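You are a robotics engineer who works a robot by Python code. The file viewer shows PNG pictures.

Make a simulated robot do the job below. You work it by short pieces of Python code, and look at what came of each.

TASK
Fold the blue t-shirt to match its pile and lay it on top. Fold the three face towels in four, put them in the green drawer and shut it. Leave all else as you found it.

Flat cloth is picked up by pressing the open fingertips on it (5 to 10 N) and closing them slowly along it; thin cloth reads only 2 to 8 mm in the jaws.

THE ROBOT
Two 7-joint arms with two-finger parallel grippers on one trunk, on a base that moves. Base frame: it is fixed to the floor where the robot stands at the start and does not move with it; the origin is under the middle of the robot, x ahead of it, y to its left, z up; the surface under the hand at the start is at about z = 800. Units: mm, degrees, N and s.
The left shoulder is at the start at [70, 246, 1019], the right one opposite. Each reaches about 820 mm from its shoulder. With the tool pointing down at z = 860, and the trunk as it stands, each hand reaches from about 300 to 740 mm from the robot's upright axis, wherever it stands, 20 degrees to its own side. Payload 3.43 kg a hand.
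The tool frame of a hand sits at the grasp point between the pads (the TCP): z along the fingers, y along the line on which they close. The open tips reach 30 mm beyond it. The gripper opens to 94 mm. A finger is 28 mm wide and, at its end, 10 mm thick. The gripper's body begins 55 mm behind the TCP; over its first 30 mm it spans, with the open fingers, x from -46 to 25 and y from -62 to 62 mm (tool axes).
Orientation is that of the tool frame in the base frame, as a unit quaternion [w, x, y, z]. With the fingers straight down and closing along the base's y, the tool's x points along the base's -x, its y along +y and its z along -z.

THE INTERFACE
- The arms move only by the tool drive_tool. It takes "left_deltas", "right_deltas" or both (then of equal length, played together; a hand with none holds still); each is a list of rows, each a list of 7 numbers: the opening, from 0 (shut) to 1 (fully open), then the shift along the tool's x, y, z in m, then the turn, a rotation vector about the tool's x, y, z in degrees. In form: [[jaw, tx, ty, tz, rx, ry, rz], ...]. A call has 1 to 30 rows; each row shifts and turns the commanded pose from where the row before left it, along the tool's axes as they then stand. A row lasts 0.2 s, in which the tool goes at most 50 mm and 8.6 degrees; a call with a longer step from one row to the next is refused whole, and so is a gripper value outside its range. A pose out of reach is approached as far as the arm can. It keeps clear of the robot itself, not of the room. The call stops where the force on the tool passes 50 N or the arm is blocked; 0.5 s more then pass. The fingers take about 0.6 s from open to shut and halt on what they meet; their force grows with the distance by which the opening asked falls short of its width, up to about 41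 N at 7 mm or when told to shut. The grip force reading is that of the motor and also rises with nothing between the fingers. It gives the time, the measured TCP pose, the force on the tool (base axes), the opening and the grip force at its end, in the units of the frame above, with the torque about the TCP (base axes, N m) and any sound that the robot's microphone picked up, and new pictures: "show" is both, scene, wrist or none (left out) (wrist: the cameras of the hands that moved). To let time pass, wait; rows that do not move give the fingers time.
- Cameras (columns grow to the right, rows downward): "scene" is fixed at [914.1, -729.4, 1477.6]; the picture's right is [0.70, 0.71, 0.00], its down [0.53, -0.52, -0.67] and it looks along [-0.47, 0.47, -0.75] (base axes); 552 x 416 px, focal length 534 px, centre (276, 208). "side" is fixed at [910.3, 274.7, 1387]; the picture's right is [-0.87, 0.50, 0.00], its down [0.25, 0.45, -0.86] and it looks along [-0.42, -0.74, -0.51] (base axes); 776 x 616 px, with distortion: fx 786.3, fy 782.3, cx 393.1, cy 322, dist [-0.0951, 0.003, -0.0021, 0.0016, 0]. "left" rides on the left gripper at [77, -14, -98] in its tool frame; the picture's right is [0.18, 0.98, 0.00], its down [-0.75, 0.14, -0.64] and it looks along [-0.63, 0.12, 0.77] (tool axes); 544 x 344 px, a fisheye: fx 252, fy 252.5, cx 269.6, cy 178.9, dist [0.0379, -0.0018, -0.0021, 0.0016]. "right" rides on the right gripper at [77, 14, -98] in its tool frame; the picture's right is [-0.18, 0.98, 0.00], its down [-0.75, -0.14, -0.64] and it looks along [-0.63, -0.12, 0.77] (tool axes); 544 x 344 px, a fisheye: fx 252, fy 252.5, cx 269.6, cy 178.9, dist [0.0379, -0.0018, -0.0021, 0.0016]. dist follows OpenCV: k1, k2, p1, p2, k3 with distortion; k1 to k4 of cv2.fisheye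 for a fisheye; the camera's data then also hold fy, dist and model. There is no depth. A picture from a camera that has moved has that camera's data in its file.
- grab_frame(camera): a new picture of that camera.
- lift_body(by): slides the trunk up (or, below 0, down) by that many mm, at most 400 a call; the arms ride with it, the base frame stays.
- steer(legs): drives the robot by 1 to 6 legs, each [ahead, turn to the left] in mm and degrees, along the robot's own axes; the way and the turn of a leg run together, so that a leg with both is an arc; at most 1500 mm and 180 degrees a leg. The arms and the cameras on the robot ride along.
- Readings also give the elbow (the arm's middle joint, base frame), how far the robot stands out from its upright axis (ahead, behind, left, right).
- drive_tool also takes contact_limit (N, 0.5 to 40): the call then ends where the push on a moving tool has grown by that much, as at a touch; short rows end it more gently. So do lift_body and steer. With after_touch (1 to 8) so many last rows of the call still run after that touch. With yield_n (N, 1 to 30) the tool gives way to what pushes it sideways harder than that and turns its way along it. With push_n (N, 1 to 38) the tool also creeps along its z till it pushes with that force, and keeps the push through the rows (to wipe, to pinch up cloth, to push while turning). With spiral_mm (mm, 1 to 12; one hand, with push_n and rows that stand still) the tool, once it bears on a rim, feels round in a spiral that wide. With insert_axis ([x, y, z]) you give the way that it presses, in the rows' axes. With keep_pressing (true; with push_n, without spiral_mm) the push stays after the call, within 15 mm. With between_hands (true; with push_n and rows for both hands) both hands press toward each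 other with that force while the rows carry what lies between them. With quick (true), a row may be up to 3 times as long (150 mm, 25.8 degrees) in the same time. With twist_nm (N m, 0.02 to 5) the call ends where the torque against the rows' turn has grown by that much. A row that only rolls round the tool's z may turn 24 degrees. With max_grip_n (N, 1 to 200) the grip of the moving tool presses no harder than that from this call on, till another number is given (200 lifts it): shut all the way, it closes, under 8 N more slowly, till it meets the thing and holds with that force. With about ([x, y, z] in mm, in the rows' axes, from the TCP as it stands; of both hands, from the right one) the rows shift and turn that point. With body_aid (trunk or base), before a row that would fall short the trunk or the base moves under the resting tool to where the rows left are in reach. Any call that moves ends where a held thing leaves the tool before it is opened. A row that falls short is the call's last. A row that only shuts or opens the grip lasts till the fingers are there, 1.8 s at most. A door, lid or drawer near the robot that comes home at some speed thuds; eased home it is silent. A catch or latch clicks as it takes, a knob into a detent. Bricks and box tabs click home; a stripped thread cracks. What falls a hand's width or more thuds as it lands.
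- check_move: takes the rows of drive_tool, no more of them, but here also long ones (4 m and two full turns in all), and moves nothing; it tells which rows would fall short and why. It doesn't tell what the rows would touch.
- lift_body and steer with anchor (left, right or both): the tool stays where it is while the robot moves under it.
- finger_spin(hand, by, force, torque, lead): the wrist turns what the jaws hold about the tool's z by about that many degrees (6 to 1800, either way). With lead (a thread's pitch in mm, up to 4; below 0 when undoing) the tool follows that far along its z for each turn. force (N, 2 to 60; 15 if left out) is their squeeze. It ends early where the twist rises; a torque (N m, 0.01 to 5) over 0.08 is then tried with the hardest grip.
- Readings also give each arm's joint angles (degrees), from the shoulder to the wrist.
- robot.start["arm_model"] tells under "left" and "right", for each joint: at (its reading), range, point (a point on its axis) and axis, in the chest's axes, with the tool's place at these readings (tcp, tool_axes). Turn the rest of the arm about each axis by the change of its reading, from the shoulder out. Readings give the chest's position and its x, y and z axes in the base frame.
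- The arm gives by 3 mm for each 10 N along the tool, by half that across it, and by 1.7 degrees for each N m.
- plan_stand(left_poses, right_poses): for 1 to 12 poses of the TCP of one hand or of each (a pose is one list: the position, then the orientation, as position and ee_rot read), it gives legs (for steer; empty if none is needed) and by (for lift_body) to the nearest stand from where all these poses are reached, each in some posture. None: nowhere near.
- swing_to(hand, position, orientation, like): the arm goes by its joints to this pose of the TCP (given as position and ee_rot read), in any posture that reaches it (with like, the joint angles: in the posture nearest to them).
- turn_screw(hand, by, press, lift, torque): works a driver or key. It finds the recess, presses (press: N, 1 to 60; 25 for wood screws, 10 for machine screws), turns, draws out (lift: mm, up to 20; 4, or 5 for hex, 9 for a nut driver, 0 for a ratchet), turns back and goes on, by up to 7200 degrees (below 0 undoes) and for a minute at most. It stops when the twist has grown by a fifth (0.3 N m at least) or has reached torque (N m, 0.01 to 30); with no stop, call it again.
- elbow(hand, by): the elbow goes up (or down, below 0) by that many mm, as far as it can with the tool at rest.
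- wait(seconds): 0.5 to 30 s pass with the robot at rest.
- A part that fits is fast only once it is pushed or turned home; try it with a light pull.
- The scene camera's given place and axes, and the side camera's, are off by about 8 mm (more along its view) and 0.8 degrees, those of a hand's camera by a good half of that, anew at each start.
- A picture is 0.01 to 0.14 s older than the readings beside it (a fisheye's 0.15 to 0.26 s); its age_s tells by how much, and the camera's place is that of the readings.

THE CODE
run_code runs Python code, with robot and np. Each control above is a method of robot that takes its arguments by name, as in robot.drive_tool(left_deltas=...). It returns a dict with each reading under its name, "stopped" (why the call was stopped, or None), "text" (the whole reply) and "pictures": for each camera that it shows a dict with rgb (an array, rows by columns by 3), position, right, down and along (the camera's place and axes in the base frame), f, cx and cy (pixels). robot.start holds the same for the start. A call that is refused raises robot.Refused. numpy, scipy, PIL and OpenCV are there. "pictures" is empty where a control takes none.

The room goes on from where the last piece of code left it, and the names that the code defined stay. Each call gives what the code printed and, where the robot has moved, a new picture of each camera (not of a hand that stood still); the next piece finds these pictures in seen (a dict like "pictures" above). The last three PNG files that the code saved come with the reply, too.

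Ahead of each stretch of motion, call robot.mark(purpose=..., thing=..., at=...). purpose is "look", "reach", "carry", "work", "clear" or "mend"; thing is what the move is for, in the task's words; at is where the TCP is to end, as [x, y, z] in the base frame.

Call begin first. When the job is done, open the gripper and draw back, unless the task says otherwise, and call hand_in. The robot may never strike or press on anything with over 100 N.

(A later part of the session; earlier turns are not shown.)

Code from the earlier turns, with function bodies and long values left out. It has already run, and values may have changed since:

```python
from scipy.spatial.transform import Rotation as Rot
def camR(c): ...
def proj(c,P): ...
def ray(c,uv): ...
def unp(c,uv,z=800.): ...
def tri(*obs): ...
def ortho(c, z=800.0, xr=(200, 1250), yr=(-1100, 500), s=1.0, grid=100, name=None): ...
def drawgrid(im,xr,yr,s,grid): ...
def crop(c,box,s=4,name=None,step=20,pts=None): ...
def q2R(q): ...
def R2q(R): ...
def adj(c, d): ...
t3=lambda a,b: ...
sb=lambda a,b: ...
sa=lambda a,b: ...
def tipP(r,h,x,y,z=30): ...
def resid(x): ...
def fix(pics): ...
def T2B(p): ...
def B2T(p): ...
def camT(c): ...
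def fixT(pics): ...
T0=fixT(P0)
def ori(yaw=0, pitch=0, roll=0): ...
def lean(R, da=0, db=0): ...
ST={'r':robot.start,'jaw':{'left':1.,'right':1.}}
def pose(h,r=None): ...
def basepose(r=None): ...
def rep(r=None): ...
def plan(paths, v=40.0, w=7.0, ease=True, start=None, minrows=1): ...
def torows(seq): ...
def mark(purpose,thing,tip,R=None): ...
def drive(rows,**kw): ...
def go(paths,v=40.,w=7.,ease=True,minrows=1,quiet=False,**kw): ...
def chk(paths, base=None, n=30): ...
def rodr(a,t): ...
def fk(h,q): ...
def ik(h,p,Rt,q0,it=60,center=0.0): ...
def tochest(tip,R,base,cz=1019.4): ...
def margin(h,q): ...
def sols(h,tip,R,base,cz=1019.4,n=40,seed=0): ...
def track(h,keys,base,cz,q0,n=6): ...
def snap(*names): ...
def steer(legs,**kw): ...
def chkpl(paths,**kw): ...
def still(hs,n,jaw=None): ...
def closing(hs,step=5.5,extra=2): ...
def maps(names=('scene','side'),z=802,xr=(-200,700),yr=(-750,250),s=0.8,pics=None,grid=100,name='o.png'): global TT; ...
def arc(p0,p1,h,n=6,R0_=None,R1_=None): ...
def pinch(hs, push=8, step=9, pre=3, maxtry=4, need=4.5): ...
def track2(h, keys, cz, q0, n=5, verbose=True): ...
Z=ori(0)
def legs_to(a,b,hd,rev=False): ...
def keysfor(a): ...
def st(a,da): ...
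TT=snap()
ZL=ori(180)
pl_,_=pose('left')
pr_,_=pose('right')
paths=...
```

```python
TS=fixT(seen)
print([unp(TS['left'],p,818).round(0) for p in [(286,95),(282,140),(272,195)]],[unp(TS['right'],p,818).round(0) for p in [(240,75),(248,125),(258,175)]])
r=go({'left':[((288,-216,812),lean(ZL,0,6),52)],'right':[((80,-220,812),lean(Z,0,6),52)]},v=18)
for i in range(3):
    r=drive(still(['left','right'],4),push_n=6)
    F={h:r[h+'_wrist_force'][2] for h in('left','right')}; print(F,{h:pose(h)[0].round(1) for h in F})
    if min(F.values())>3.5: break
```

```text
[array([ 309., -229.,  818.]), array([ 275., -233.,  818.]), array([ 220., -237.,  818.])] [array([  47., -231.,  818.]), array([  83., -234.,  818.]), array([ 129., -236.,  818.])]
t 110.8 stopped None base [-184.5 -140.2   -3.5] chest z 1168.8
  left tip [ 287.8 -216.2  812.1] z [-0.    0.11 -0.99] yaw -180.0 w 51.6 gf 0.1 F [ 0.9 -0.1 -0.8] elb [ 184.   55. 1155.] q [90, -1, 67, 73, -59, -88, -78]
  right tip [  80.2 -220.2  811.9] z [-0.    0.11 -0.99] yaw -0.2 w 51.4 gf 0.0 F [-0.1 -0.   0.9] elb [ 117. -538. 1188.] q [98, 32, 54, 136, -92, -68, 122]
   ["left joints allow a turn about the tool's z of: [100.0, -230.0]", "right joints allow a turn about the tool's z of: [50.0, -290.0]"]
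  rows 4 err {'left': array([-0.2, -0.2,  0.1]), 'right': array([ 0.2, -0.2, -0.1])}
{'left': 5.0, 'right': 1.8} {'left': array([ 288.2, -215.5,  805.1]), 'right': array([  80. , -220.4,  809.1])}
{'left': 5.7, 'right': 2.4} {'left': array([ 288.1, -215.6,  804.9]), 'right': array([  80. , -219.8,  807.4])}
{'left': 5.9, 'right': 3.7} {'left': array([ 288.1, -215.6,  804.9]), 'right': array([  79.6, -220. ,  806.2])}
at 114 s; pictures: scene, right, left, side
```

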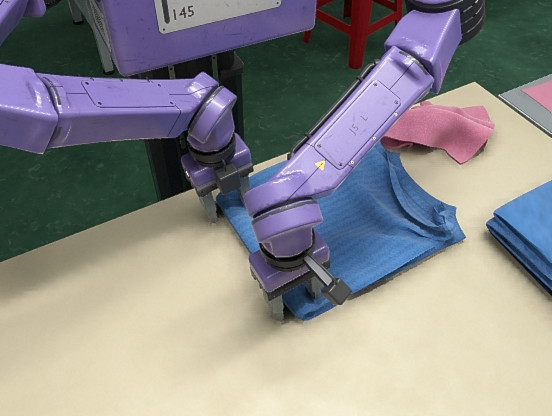

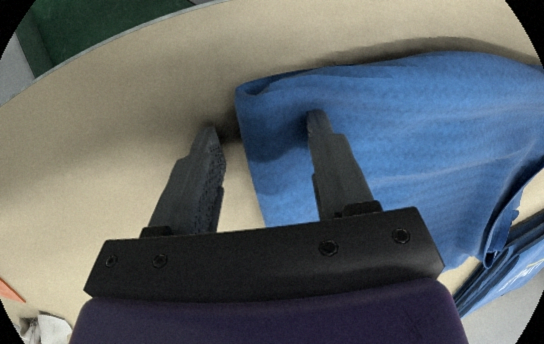

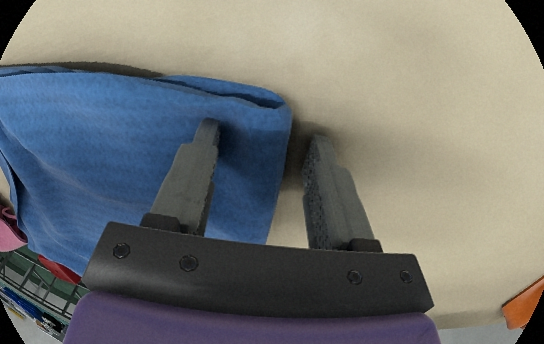

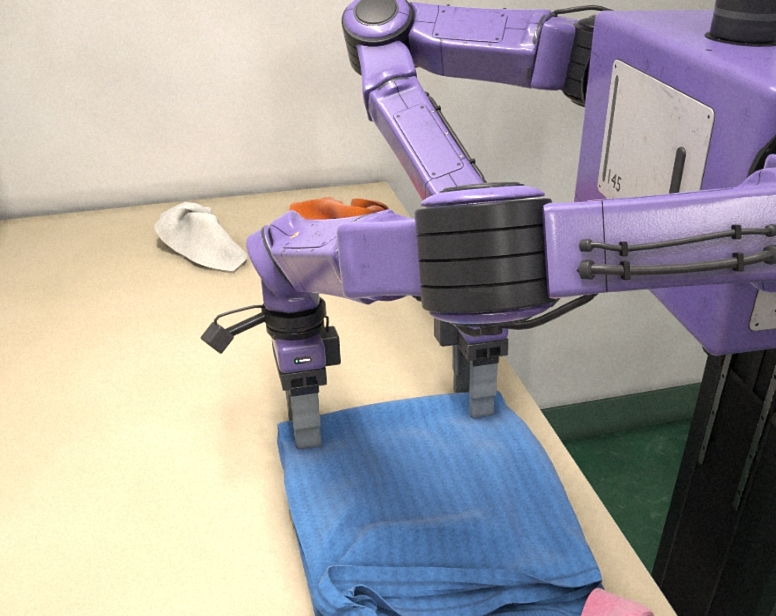

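```python
mark('work','blue t-shirt',(288,-195,806))
def close_to_side(dirs,n=7,shift=21,extra=2):
    # dirs: hand -> table-frame direction in which the hand moves while it shuts
    rows={}
    for h,d in dirs.items():
        _,R=pose(h); s=np.sign(np.dot(R[:,1],d)); j=ST['jaw'][h]
        rows[h]=[[j*(1-(i+1)/n),0,(s*shift/(n-1)/1000 if i<n-1 else 0),0,0,0,0] for i in range(n)]+[[0,0,0,0,0,0,0]]*extra
    return rows
r=drive(close_to_side({'left':[0,1,0],'right':[0,1,0]},n=8),push_n=6); rep()
```

```text
t 121.1 stopped None base [-184.5 -140.2   -3.5] chest z 1168.8
  left tip [ 288.4 -195.   810.2] z [ 0.01  0.1  -0.99] yaw 180.0 w 7.9 gf 36.0 F [ 0.7 -1.1  5.9] elb [ 187.   74. 1161.] q [91, 3, 65, 78, -61, -85, -78]
  right tip [  79.9 -199.2  810.5] z [-0.    0.1  -0.99] yaw -0.2 w 8.4 gf 19.8 F [ 0.5 -0.7  5.7] elb [ 131. -513. 1188.] q [98, 27, 56, 134, -90, -68, 125]
   ['left_mean force: [0.71, -1.43, 6.27]', 'right_mean force: [0.41, -0.92, 5.89]', "left joints allow a turn about the tool's z of: [100.0, -230.0]", "right joints allow a turn about the tool's z of: [40.0, -290.0]"]
at 121 s; pictures: scene, right, left, side
```

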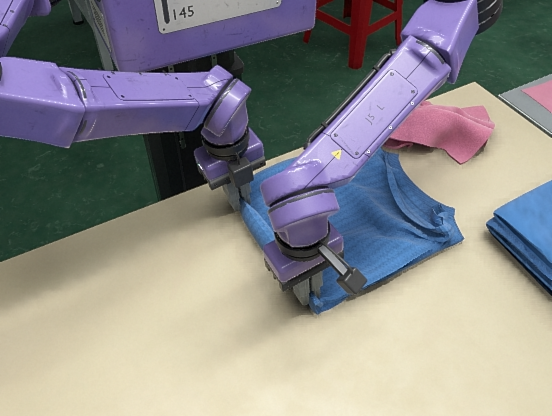

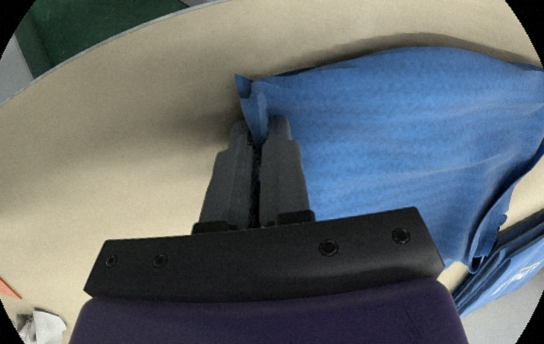

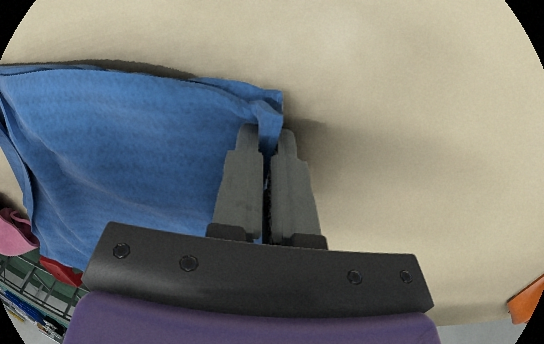

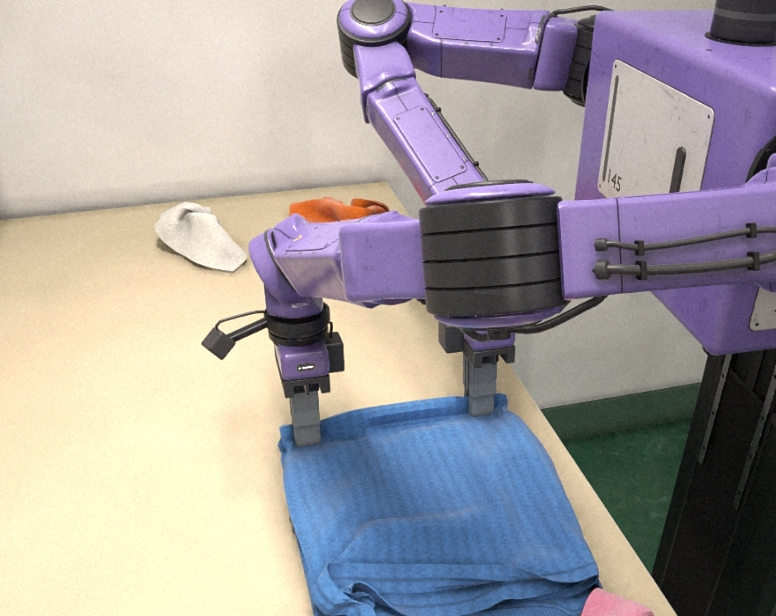

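```python
SP=208.
def pair(c,psi,lam,sp=None):
    sp=sp or SP; Rz=Rot.from_euler('z',psi,degrees=True).as_matrix(); d=Rz@np.array([sp/2,0,0]); c=np.array(c,float)
    return {'left':(c+d,Rz@lean(ZL,0,-lam)),'right':(c-d,Rz@lean(Z,0,-lam))}
def pairpath(ks): 
    P=[pair(*k) for k in ks]; return {h:[p[h] for p in P] for h in('left','right')}
ks=[((184,-182,885),0,-3),((188,-125,1025),0,8),((212,-75,1135),8,18),((285,-90,1195),43,30),((330,-130,1200),74.5,45)]
chkpl(pairpath(ks),v=30,w=6)
mark('carry','blue t-shirt',(340,362,875))
r=go(pairpath(ks[:2]),v=28,w=6)
```

```text
26 every row is in reach
t 123.9 stopped None base [-184.5 -140.2   -3.5] chest z 1169.0
  left tip [ 293.5 -124.6 1022.1] z [-0.01 -0.14 -0.99] yaw -179.8 w 7.2 gf 32.4 F [-0.4 -0.3 -1.8] elb [ 155.  210. 1256.] q [110, 30, 78, 100, -42, -94, -82]
  right tip [  83.9 -124.7 1022.7] z [ 0.   -0.14 -0.99] yaw -0.2 w 7.9 gf 17.6 F [ 0.9  0.6 -0.8] elb [ 105. -415. 1337.] q [126, 8, 80, 119, -30, -94, 127]
   ["left joints allow a turn about the tool's z of: [130.0, -320.0]", "right joints allow a turn about the tool's z of: [90.0, -350.0]"]
  rows 10 err {'left': array([ 1.5,  0.4, -2.9]), 'right': array([-0.1,  0.3, -2.3])}
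at 124 s; pictures: scene, right, left, side
```

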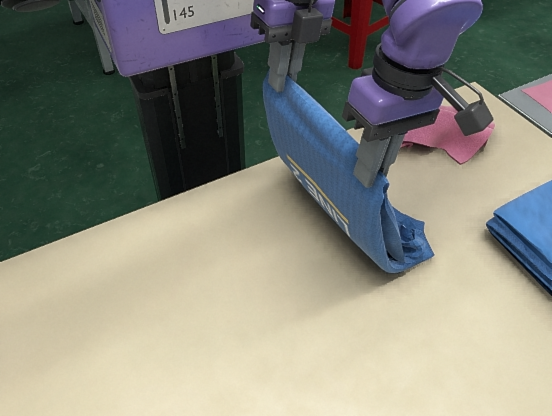

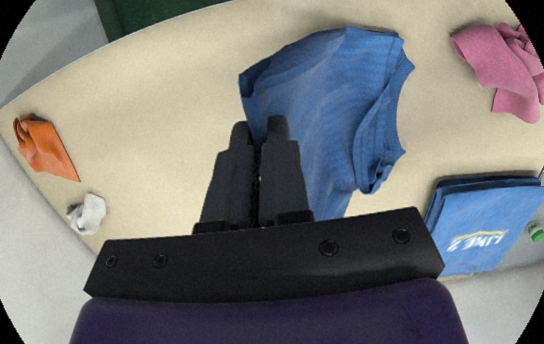

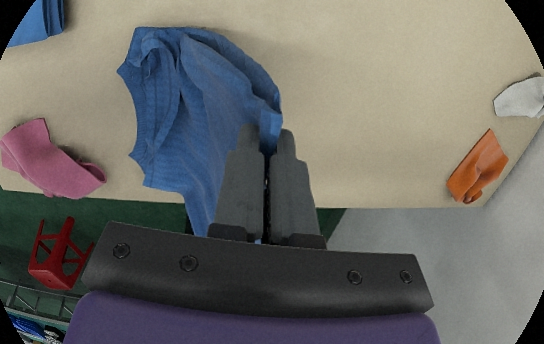

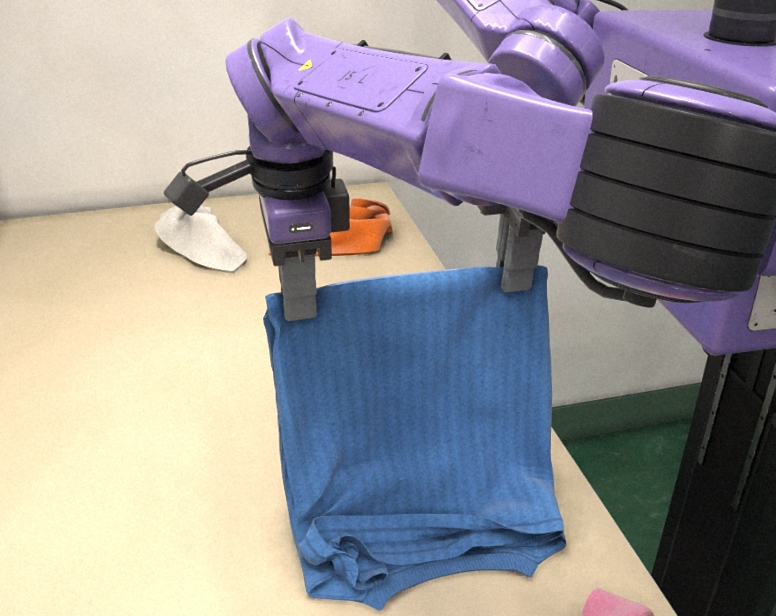

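```python
r=go(pairpath(ks[2:]),v=26,w=5)
print(legs_to(-115,65,12))
```

```text
t 129.8 stopped None base [-184.5 -140.2   -3.5] chest z 1168.0
  left tip [ 358.   -30.3 1199.2] z [ 0.68 -0.19 -0.71] yaw -105.9 w 7.0 gf 31.7 F [-0.3 -2.3 -2. ] elb [  54.  306. 1308.] q [137, 52, 73, 118, -70, -80, -11]
  right tip [ 302.4 -229.8 1199.8] z [ 0.68 -0.19 -0.71] yaw 74.8 w 7.7 gf 15.8 F [2.  6.7 0.4] elb [ 109. -512. 1276.] q [112, 28, 102, 113, -57, -136, 52]
   ["left joints allow a turn about the tool's z of: [160.0, -190.0]", "right joints allow a turn about the tool's z of: [150.0, -240.0]"]
  rows 21 err {'left': array([ 0.2, -0.5, -0.8]), 'right': array([ 0.2,  0.4, -0.2])}
[[0, np.float64(74.83131046455233)], [np.float64(216.67249376312446), 0], [0, np.float64(-59.281310464552334)]]
at 130 s; pictures: scene, right, left, side
```

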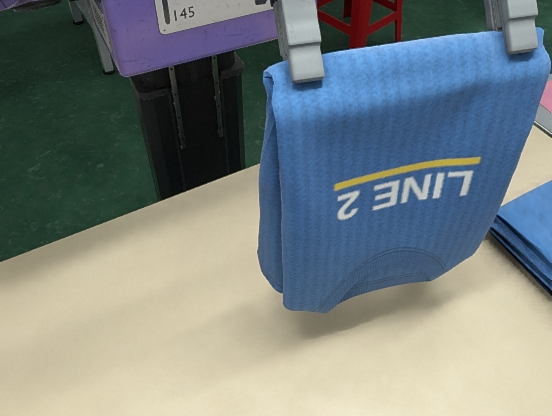

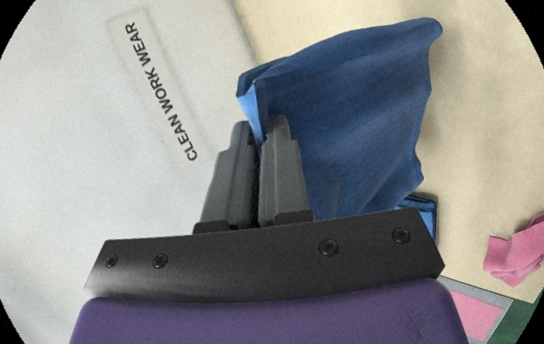

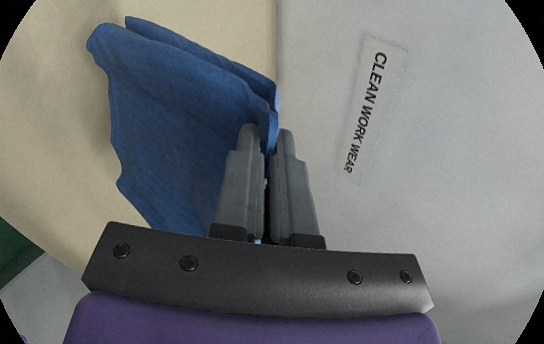

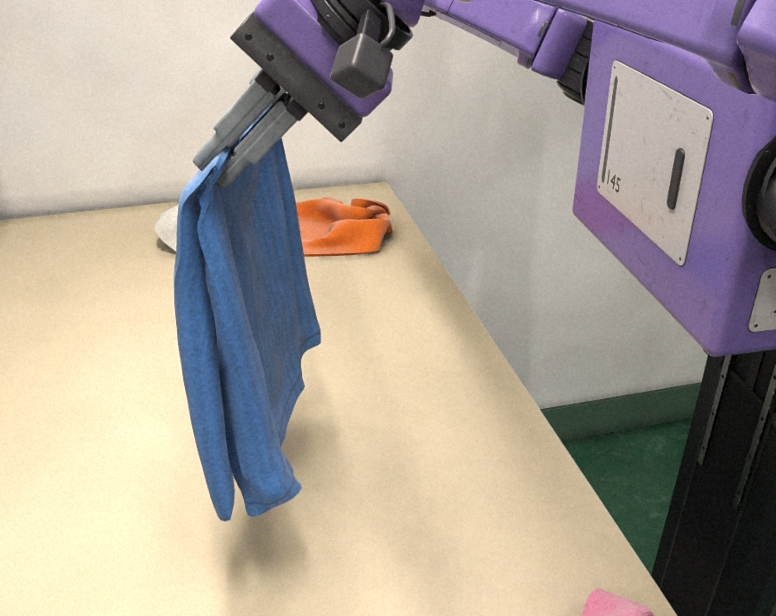

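```python
TS=fixT(seen)
print('neck tips',tri((TS['scene'],(432,280)),(TS['side'],(226,520))),'hem',tri((TS['left'],(87,42)),(TS['side'],(300,488))))
print('pink top',tri((T0['scene'],(440,106)),(T0['left'],(305,45))))
r=steer(legs_to(-115,65,12))
```

```text
neck tips (array([380.6, -47.3, 852.1]), array([5.8, 5.8])) hem (array([318.1,  -2.2, 916.2]), array([0.1, 0.1]))
pink top (array([ 88. , 185. , 874.5]), array([19.5, 19.5]))
t 139.2 stopped None base [-114.5   69.9   11.1] chest z 1168.7
  left tip [ 384.8  308.9 1199.8] z [ 0.71 -0.02 -0.71] yaw -90.7 w 6.7 gf 31.3 F [ 0.8 -2.4 -2. ] elb [   7.  559. 1306.] q [136, 52, 74, 118, -70, -81, -10]
  right tip [ 380.8  101.8 1199.9] z [ 0.71 -0.01 -0.71] yaw 89.3 w 7.7 gf 15.2 F [0.3 6.8 0.2] elb [ 267. -218. 1273.] q [111, 28, 103, 113, -57, -138, 53]
at 139 s; pictures: scene, right, left, side
```

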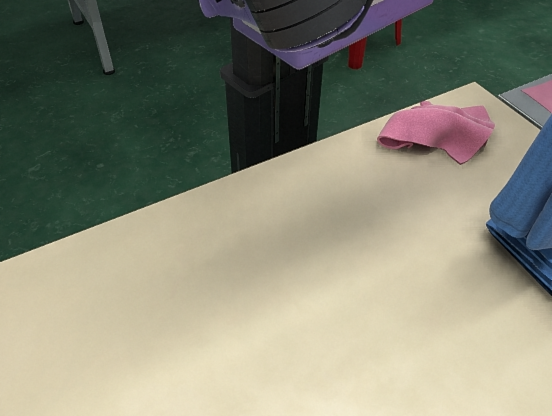

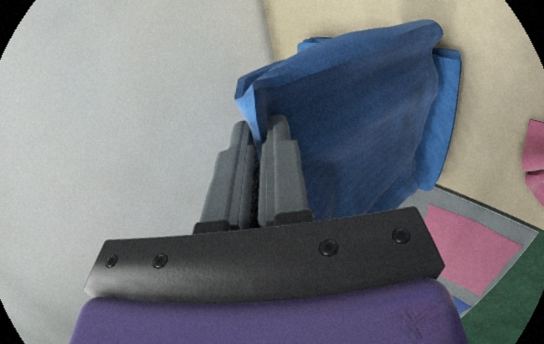

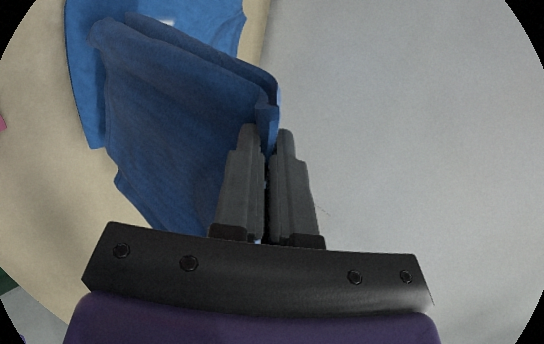

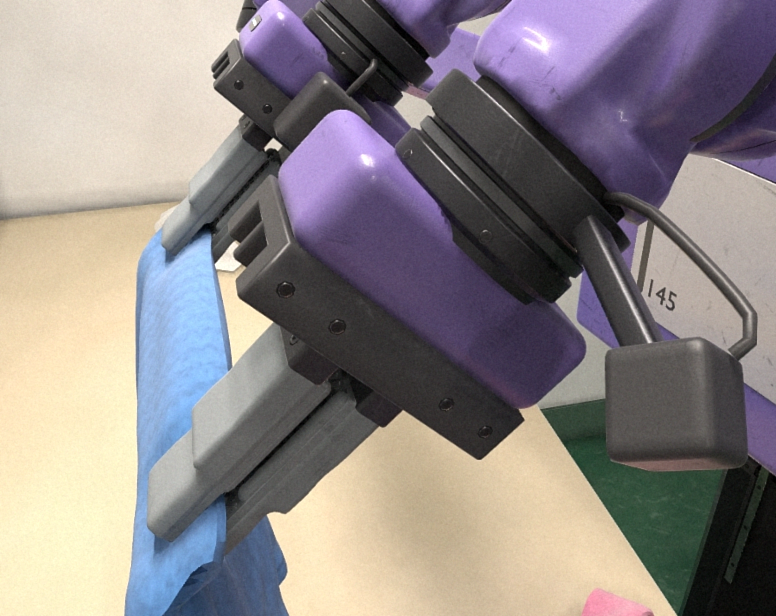

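```python
ks1=[((440,225,1228),90,50),((580,259,1225),90,62),((668,259,1205),90,68),((674,259,1150),90,68)]
ks2=[((625,259,1128),90,66),((525,259,1052),90,60),((432,259,958),90,52),((360,259,884),90,44)]
chkpl(pairpath(ks1+ks2),v=35,w=5)
r=go(pairpath(ks1),v=24,w=5)
```

```text
24 every row is in reach
t 143.6 stopped None base [-114.5   69.9   11.1] chest z 1167.4
  left tip [ 673.9  362.8 1149.6] z [ 0.93  0.   -0.38] yaw -89.9 w 6.7 gf 30.0 F [ 0.4 -3.3 -1.8] elb [ 150.  465. 1235.] q [106, 24, 72, 60, -109, -35, -30]
  right tip [ 674.3  154.5 1149.9] z [ 0.93  0.   -0.37] yaw 89.8 w 7.4 gf 15.4 F [0.5 8.6 0. ] elb [ 289. -125. 1185.] q [93, 10, 97, 61, -131, -80, 4]
   ["left joints allow a turn about the tool's z of: [150.0, -230.0]", "right joints allow a turn about the tool's z of: [190.0, -180.0]"]
  rows 17 err {'left': array([-0.1, -0.2, -0.4]), 'right': array([ 0.3, -0.5, -0.1])}
at 144 s; pictures: scene, right, left, side
```

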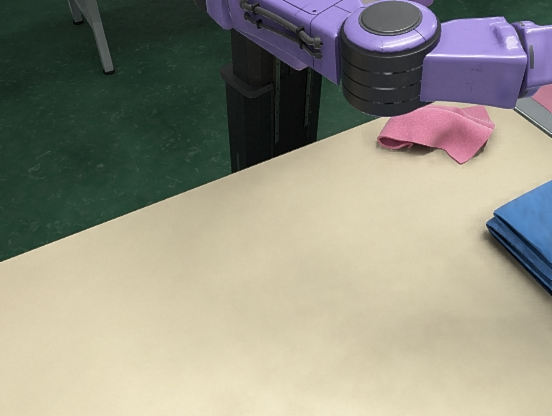

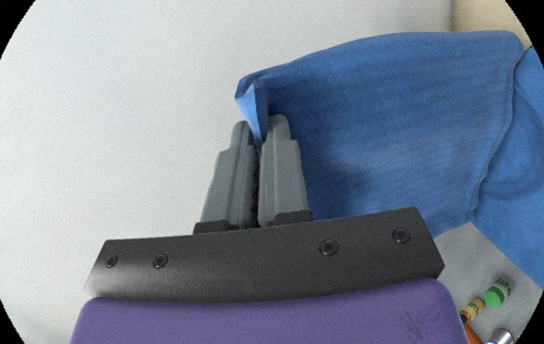

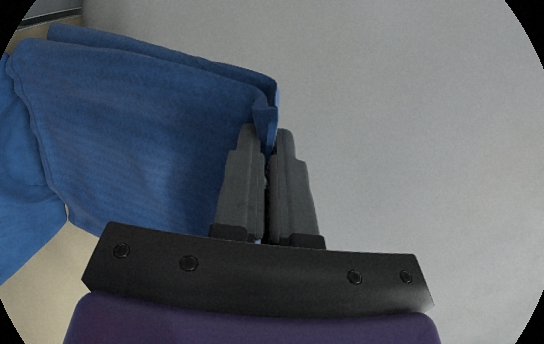

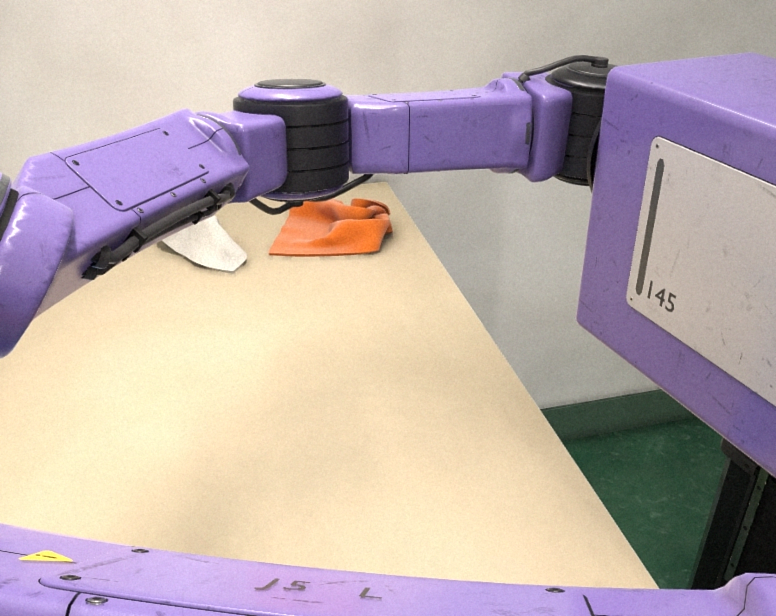

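```python
TS=fixT(seen)
print(tri((TS['right'],(521,45)),(TS['left'],(65,206))),tri((TS['right'],(472,218)),(TS['left'],(7,62))))
crop(TS['right'],(400,10,544,300),4,'a.png',pts=proj(TS['right'],[[655,122,848],[655,396,848],[665,180,848],[665,335,848]]))
crop(TS['left'],(0,0,144,300),4,'b.png',pts=proj(TS['left'],[[655,122,848],[655,396,848],[665,180,848],[665,335,848]]))
```

```text
(array([658.6, 125.5, 825.3]), array([0., 0.])) (array([636.3, 383.3, 857.8]), array([0.3, 0.3]))
at 144 s; pictures: a.png, b.png
```

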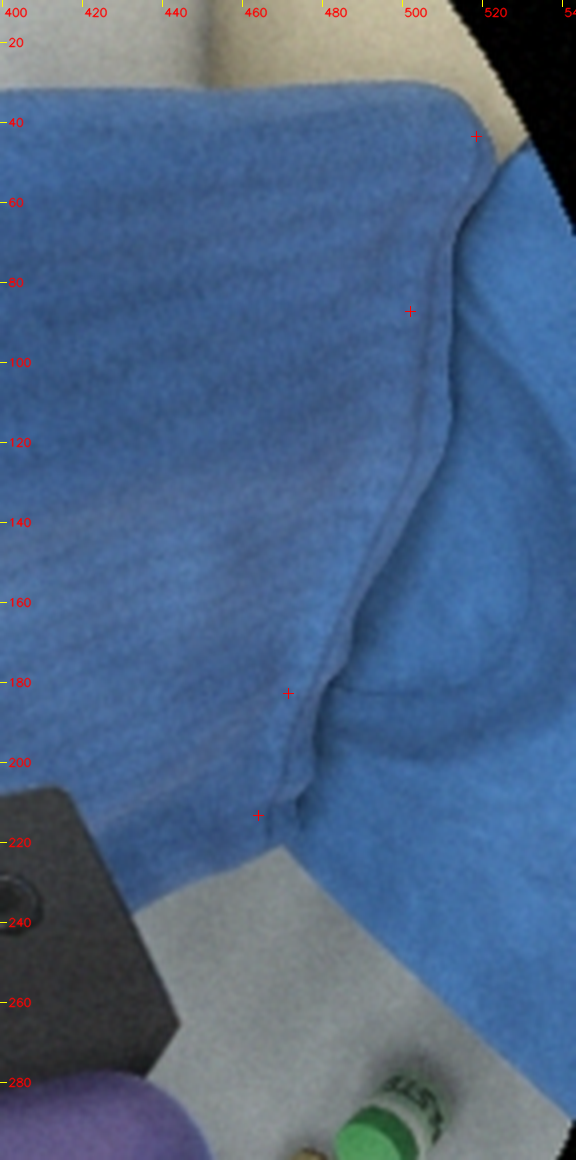

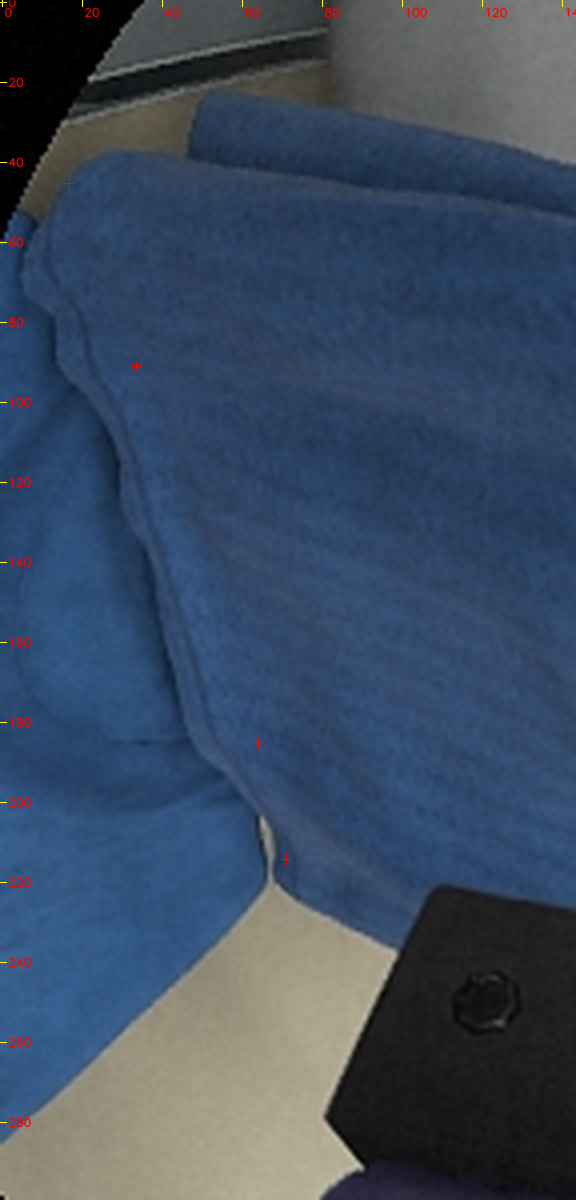

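```python
ks2=[((620,259,1142),90,66),((560,259,1096),90,62),((482,259,1013),90,57),((418,259,942),90,51),((368,259,890),90,45)]
chkpl(pairpath(ks2),v=24,w=5)
r=go(pairpath(ks2),v=24,w=5)
```

```text
19 every row is in reach
t 149.0 stopped None base [-114.5   69.9   11.1] chest z 1168.5
  left tip [369.5 363.6 889.5] z [ 0.71  0.   -0.7 ] yaw -90.0 w 6.7 gf 30.8 F [ 1.  -2.2 -1. ] elb [   8.  595. 1173.] q [97, 64, 59, 127, -136, -58, 6]
  right tip [367.4 155.2 890.3] z [ 0.71 -0.   -0.71] yaw 90.2 w 7.4 gf 14.9 F [1.  7.  1.2] elb [ 267. -176. 1050.] q [65, 19, 90, 112, -114, -126, 53]
   ["left joints allow a turn about the tool's z of: [240.0, -180.0]", "right joints allow a turn about the tool's z of: [160.0, -240.0]"]
  rows 19 err {'left': array([ 1.5,  0.6, -0.5]), 'right': array([-0.6,  0.2,  0.3])}
at 149 s; pictures: scene, right, left, side
```

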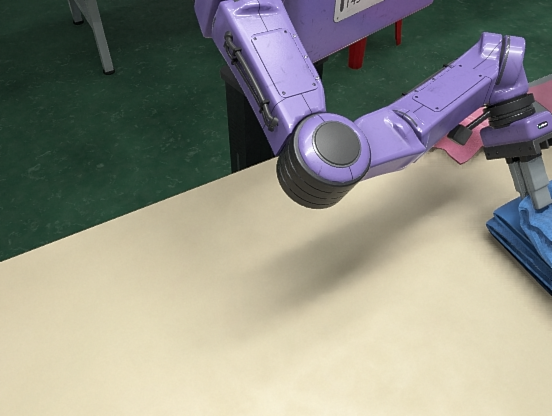

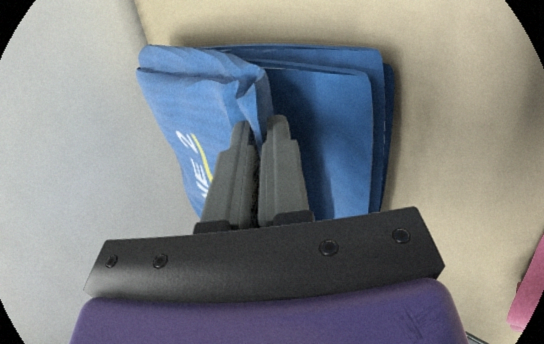

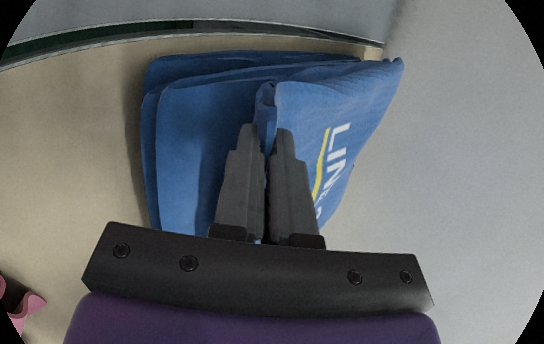

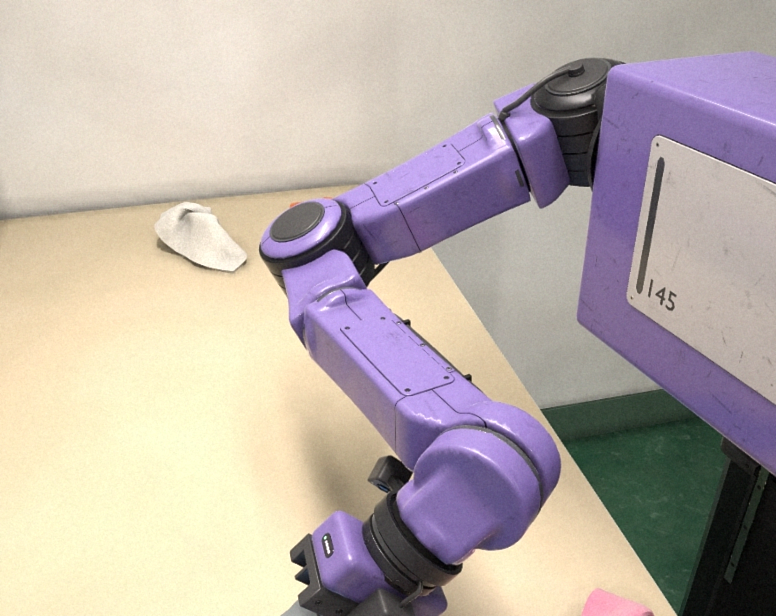

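```python
TS=fixT(seen)
print('pile top near corners',unp(TS['left'],(162,90),845).round(0),unp(TS['right'],(368,73),845).round(0),tri((TS['right'],(368,73)),(TS['scene'],(494,213))))
print('pile low near corners',unp(TS['left'],(152,59),810).round(0),unp(TS['right'],(379,50),825).round(0),unp(TS['right'],(393,66),810).round(0))
for z in (860,870,880): print(z,'shirt far corners',unp(TS['left'],(402,60),z).round(0),unp(TS['right'],(143,47),z).round(0),unp(TS['right'],(138,69),z).round(0))
print('near shirt ends',unp(TS['left'],(266,83),890).round(0),unp(TS['right'],(258,68),885).round(0),tri((TS['right'],(240,92)),(TS['scene'],(524,198))))
crop(TS['left'],(130,30,420,240),4,'a.png'); crop(TS['right'],(120,30,410,240),4,'b.png')
```

```text
pile top near corners [328. 389. 845.] [326. 123. 845.] (array([323.9, 122.2, 849. ]), array([0.4, 0.4]))
pile low near corners [336. 397. 810.] [327. 114. 825.] [324. 127. 810.]
860 shirt far corners [705. 410. 860.] [620.  95. 860.] [685. 127. 860.]
870 shirt far corners [666. 413. 870.] [588.  93. 870.] [647. 123. 870.]
880 shirt far corners [627. 416. 880.] [556.  92. 880.] [610. 119. 880.]
near shirt ends [362. 403. 890.] [368. 113. 885.] (array([355.4, 118.2, 911.9]), array([4., 4.]))
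at 149 s; pictures: a.png, b.png
```

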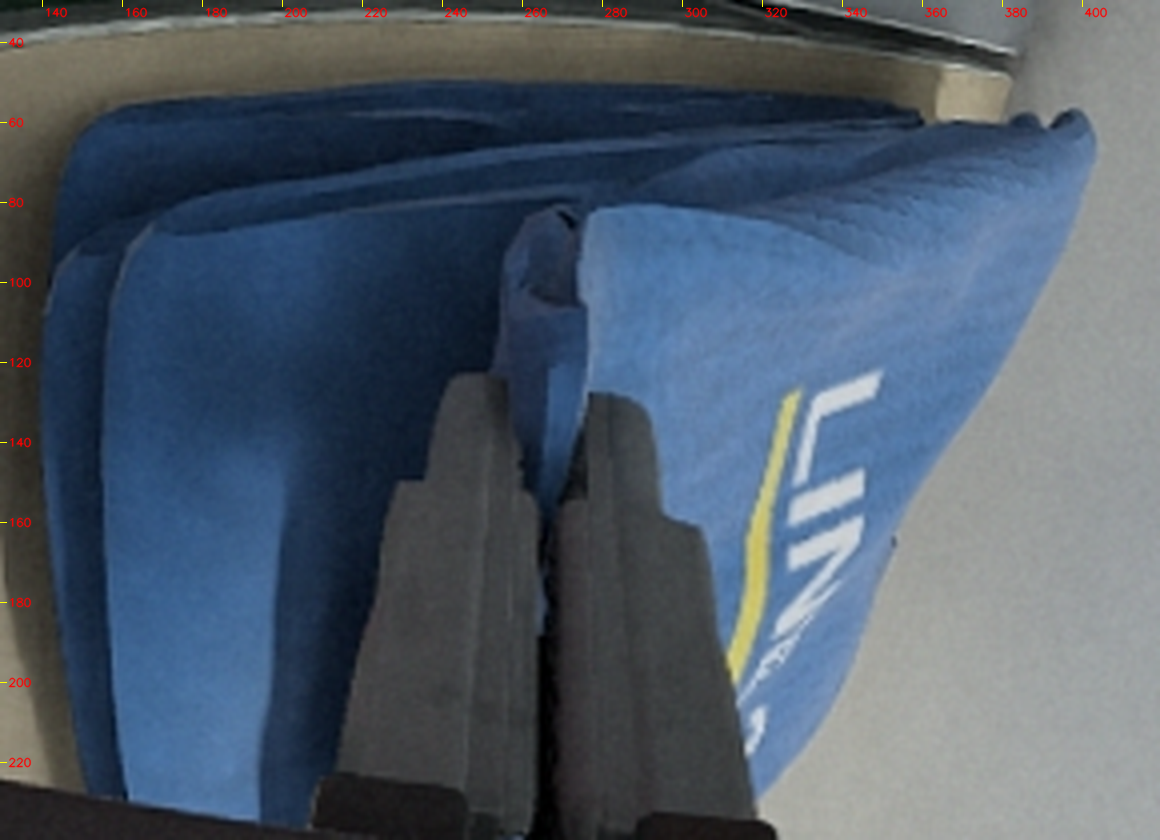

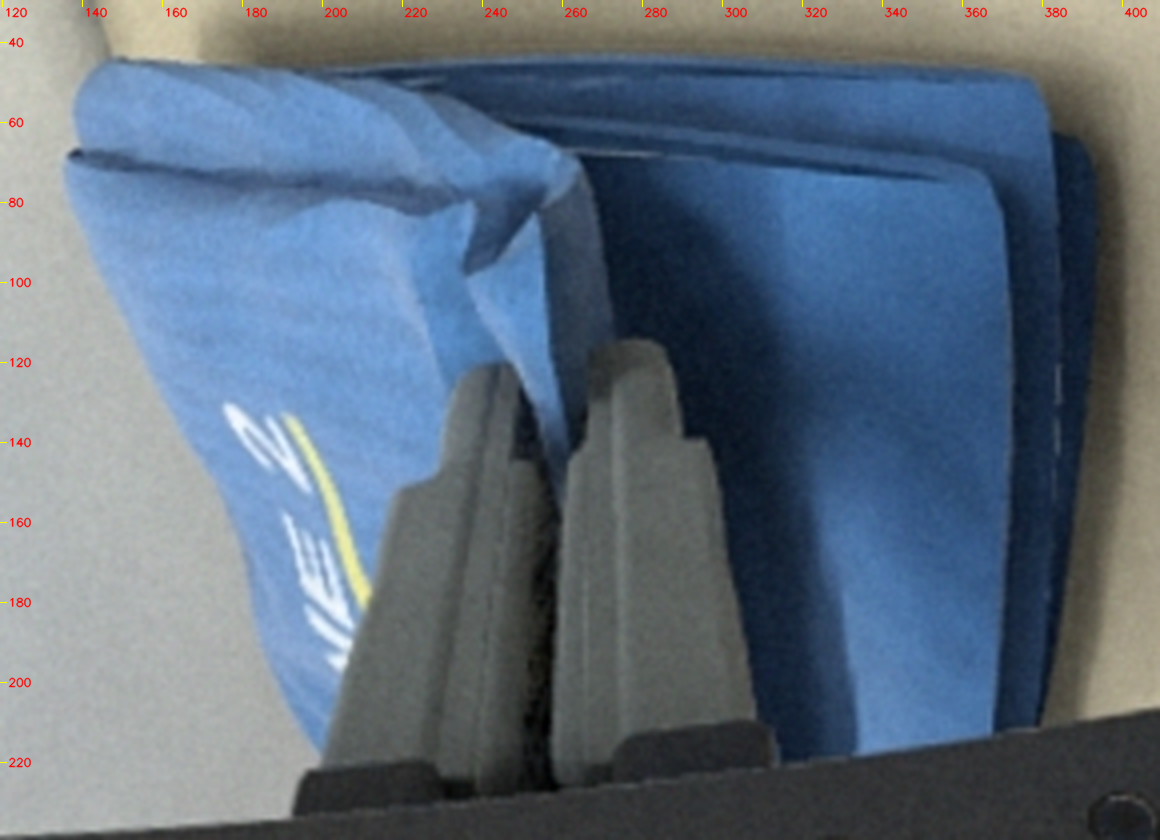

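```python
r=go(pairpath([((352,257,874),90,46),((344,257,867),90,47)]),v=12,w=5,quiet=True)
mark('clear','blue t-shirt',(280,361,1000))
def withjaw(paths,js): return {h:[(k[0],k[1],j) for k,j in zip(ks_,js)] for h,ks_ in paths.items()}
r=go(withjaw(pairpath([((343,257,868),90,47)]),[24]),minrows=3,ease=False,quiet=True)
paths=withjaw(pairpath([((312,257,874),90,47),((285,257,900),90,40),((320,257,1010),90,15)]),[26,30,40])
chkpl(paths,v=30)
r=go(paths,v=30)
maps(('left','right'),z=868,xr=(270,720),yr=(50,470),s=1.8,grid=50)
```

```text
9 every row is in reach
t 154.6 stopped None base [-114.5   69.9   11.1] chest z 1167.6
  left tip [ 320.3  361.5 1007.4] z [ 0.25  0.   -0.97] yaw -90.1 w 41.0 gf 0.0 F [ 0.4 -0.6 -1.3] elb [  13.  583. 1242.] q [120, 59, 67, 120, -61, -89, -16]
  right tip [ 321.2  153.4 1009.9] z [ 0.26 -0.   -0.97] yaw 89.9 w 39.6 gf 0.1 F [0.7 4.3 1.4] elb [ 290. -169. 1131.] q [81, 18, 107, 109, -56, -139, 58]
   ["left joints allow a turn about the tool's z of: [160.0, -280.0]", "right joints allow a turn about the tool's z of: [190.0, -240.0]"]
  rows 9 err {'left': array([ 0.3,  0.5, -2.6]), 'right': array([ 1.2,  0.4, -0.1])}
at 155 s; pictures: scene, right, left, side, o.png
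```

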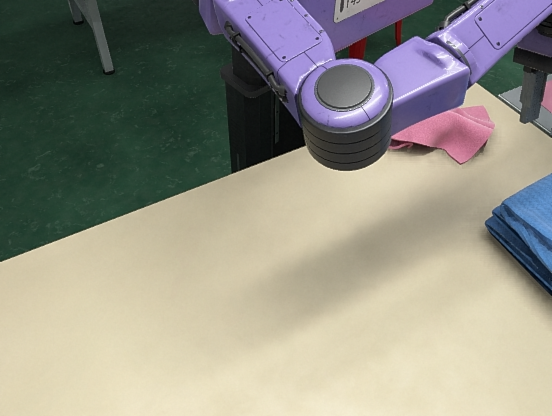

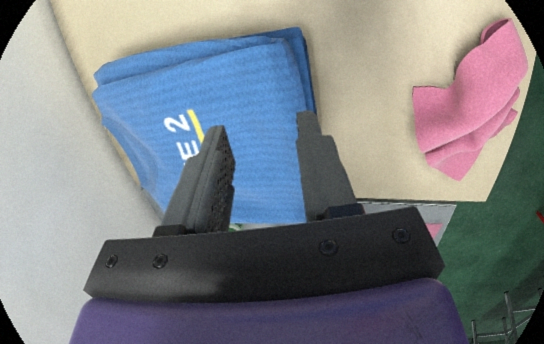

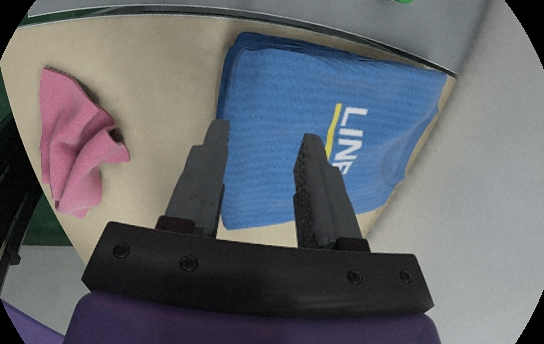

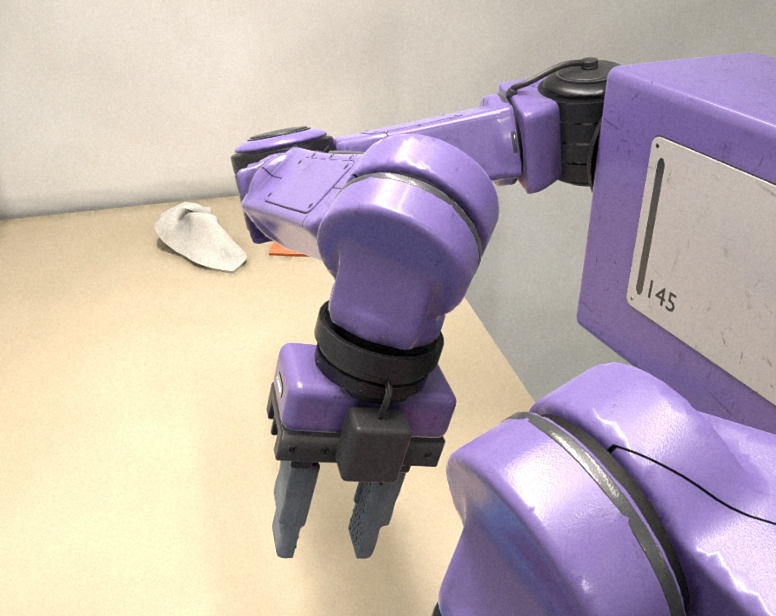

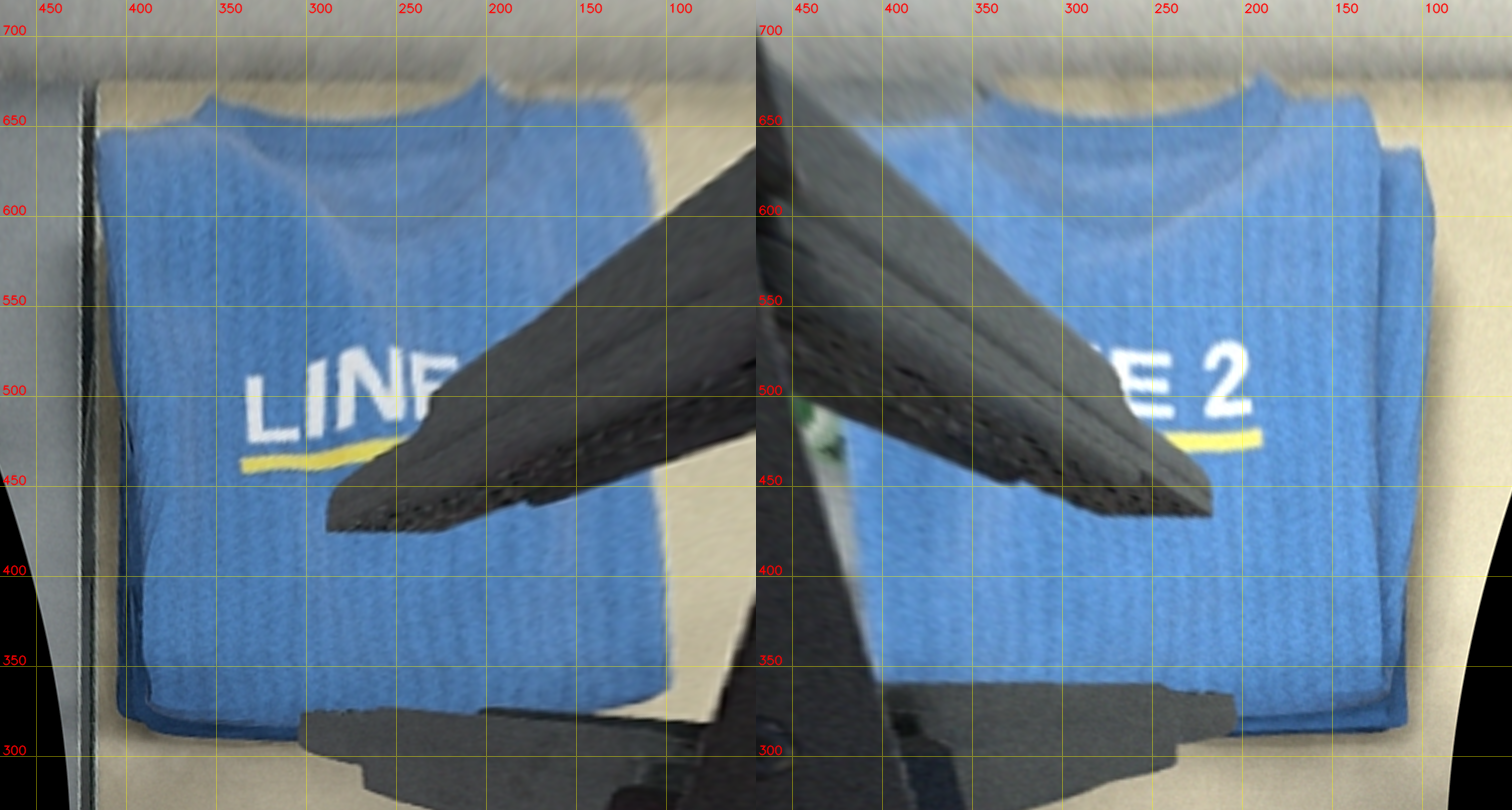

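```python
crop(TT['left'],(300,30,480,210),6,'a.png'); crop(TT['right'],(70,10,330,150),5.5,'b.png')
print('far-left chest',tri((TS['left'],(402,60)),(TT['left'],(446,73))))
print('far-right chest',tri((TS['right'],(137,70)),(TT['right'],(93,97))))
print('far-right hem',tri((TS['right'],(143,47)),(TT['right'],(97,69))))
```

```text
far-left chest (array([621.7, 417.7, 881.4]), array([1.5, 1.5]))
far-right chest (array([663.7, 131.5, 868.1]), array([5.9, 5.9]))
far-right hem (array([640.3,  96.5, 853.7]), array([0.9, 0.9]))
at 155 s; pictures: a.png, b.png
```

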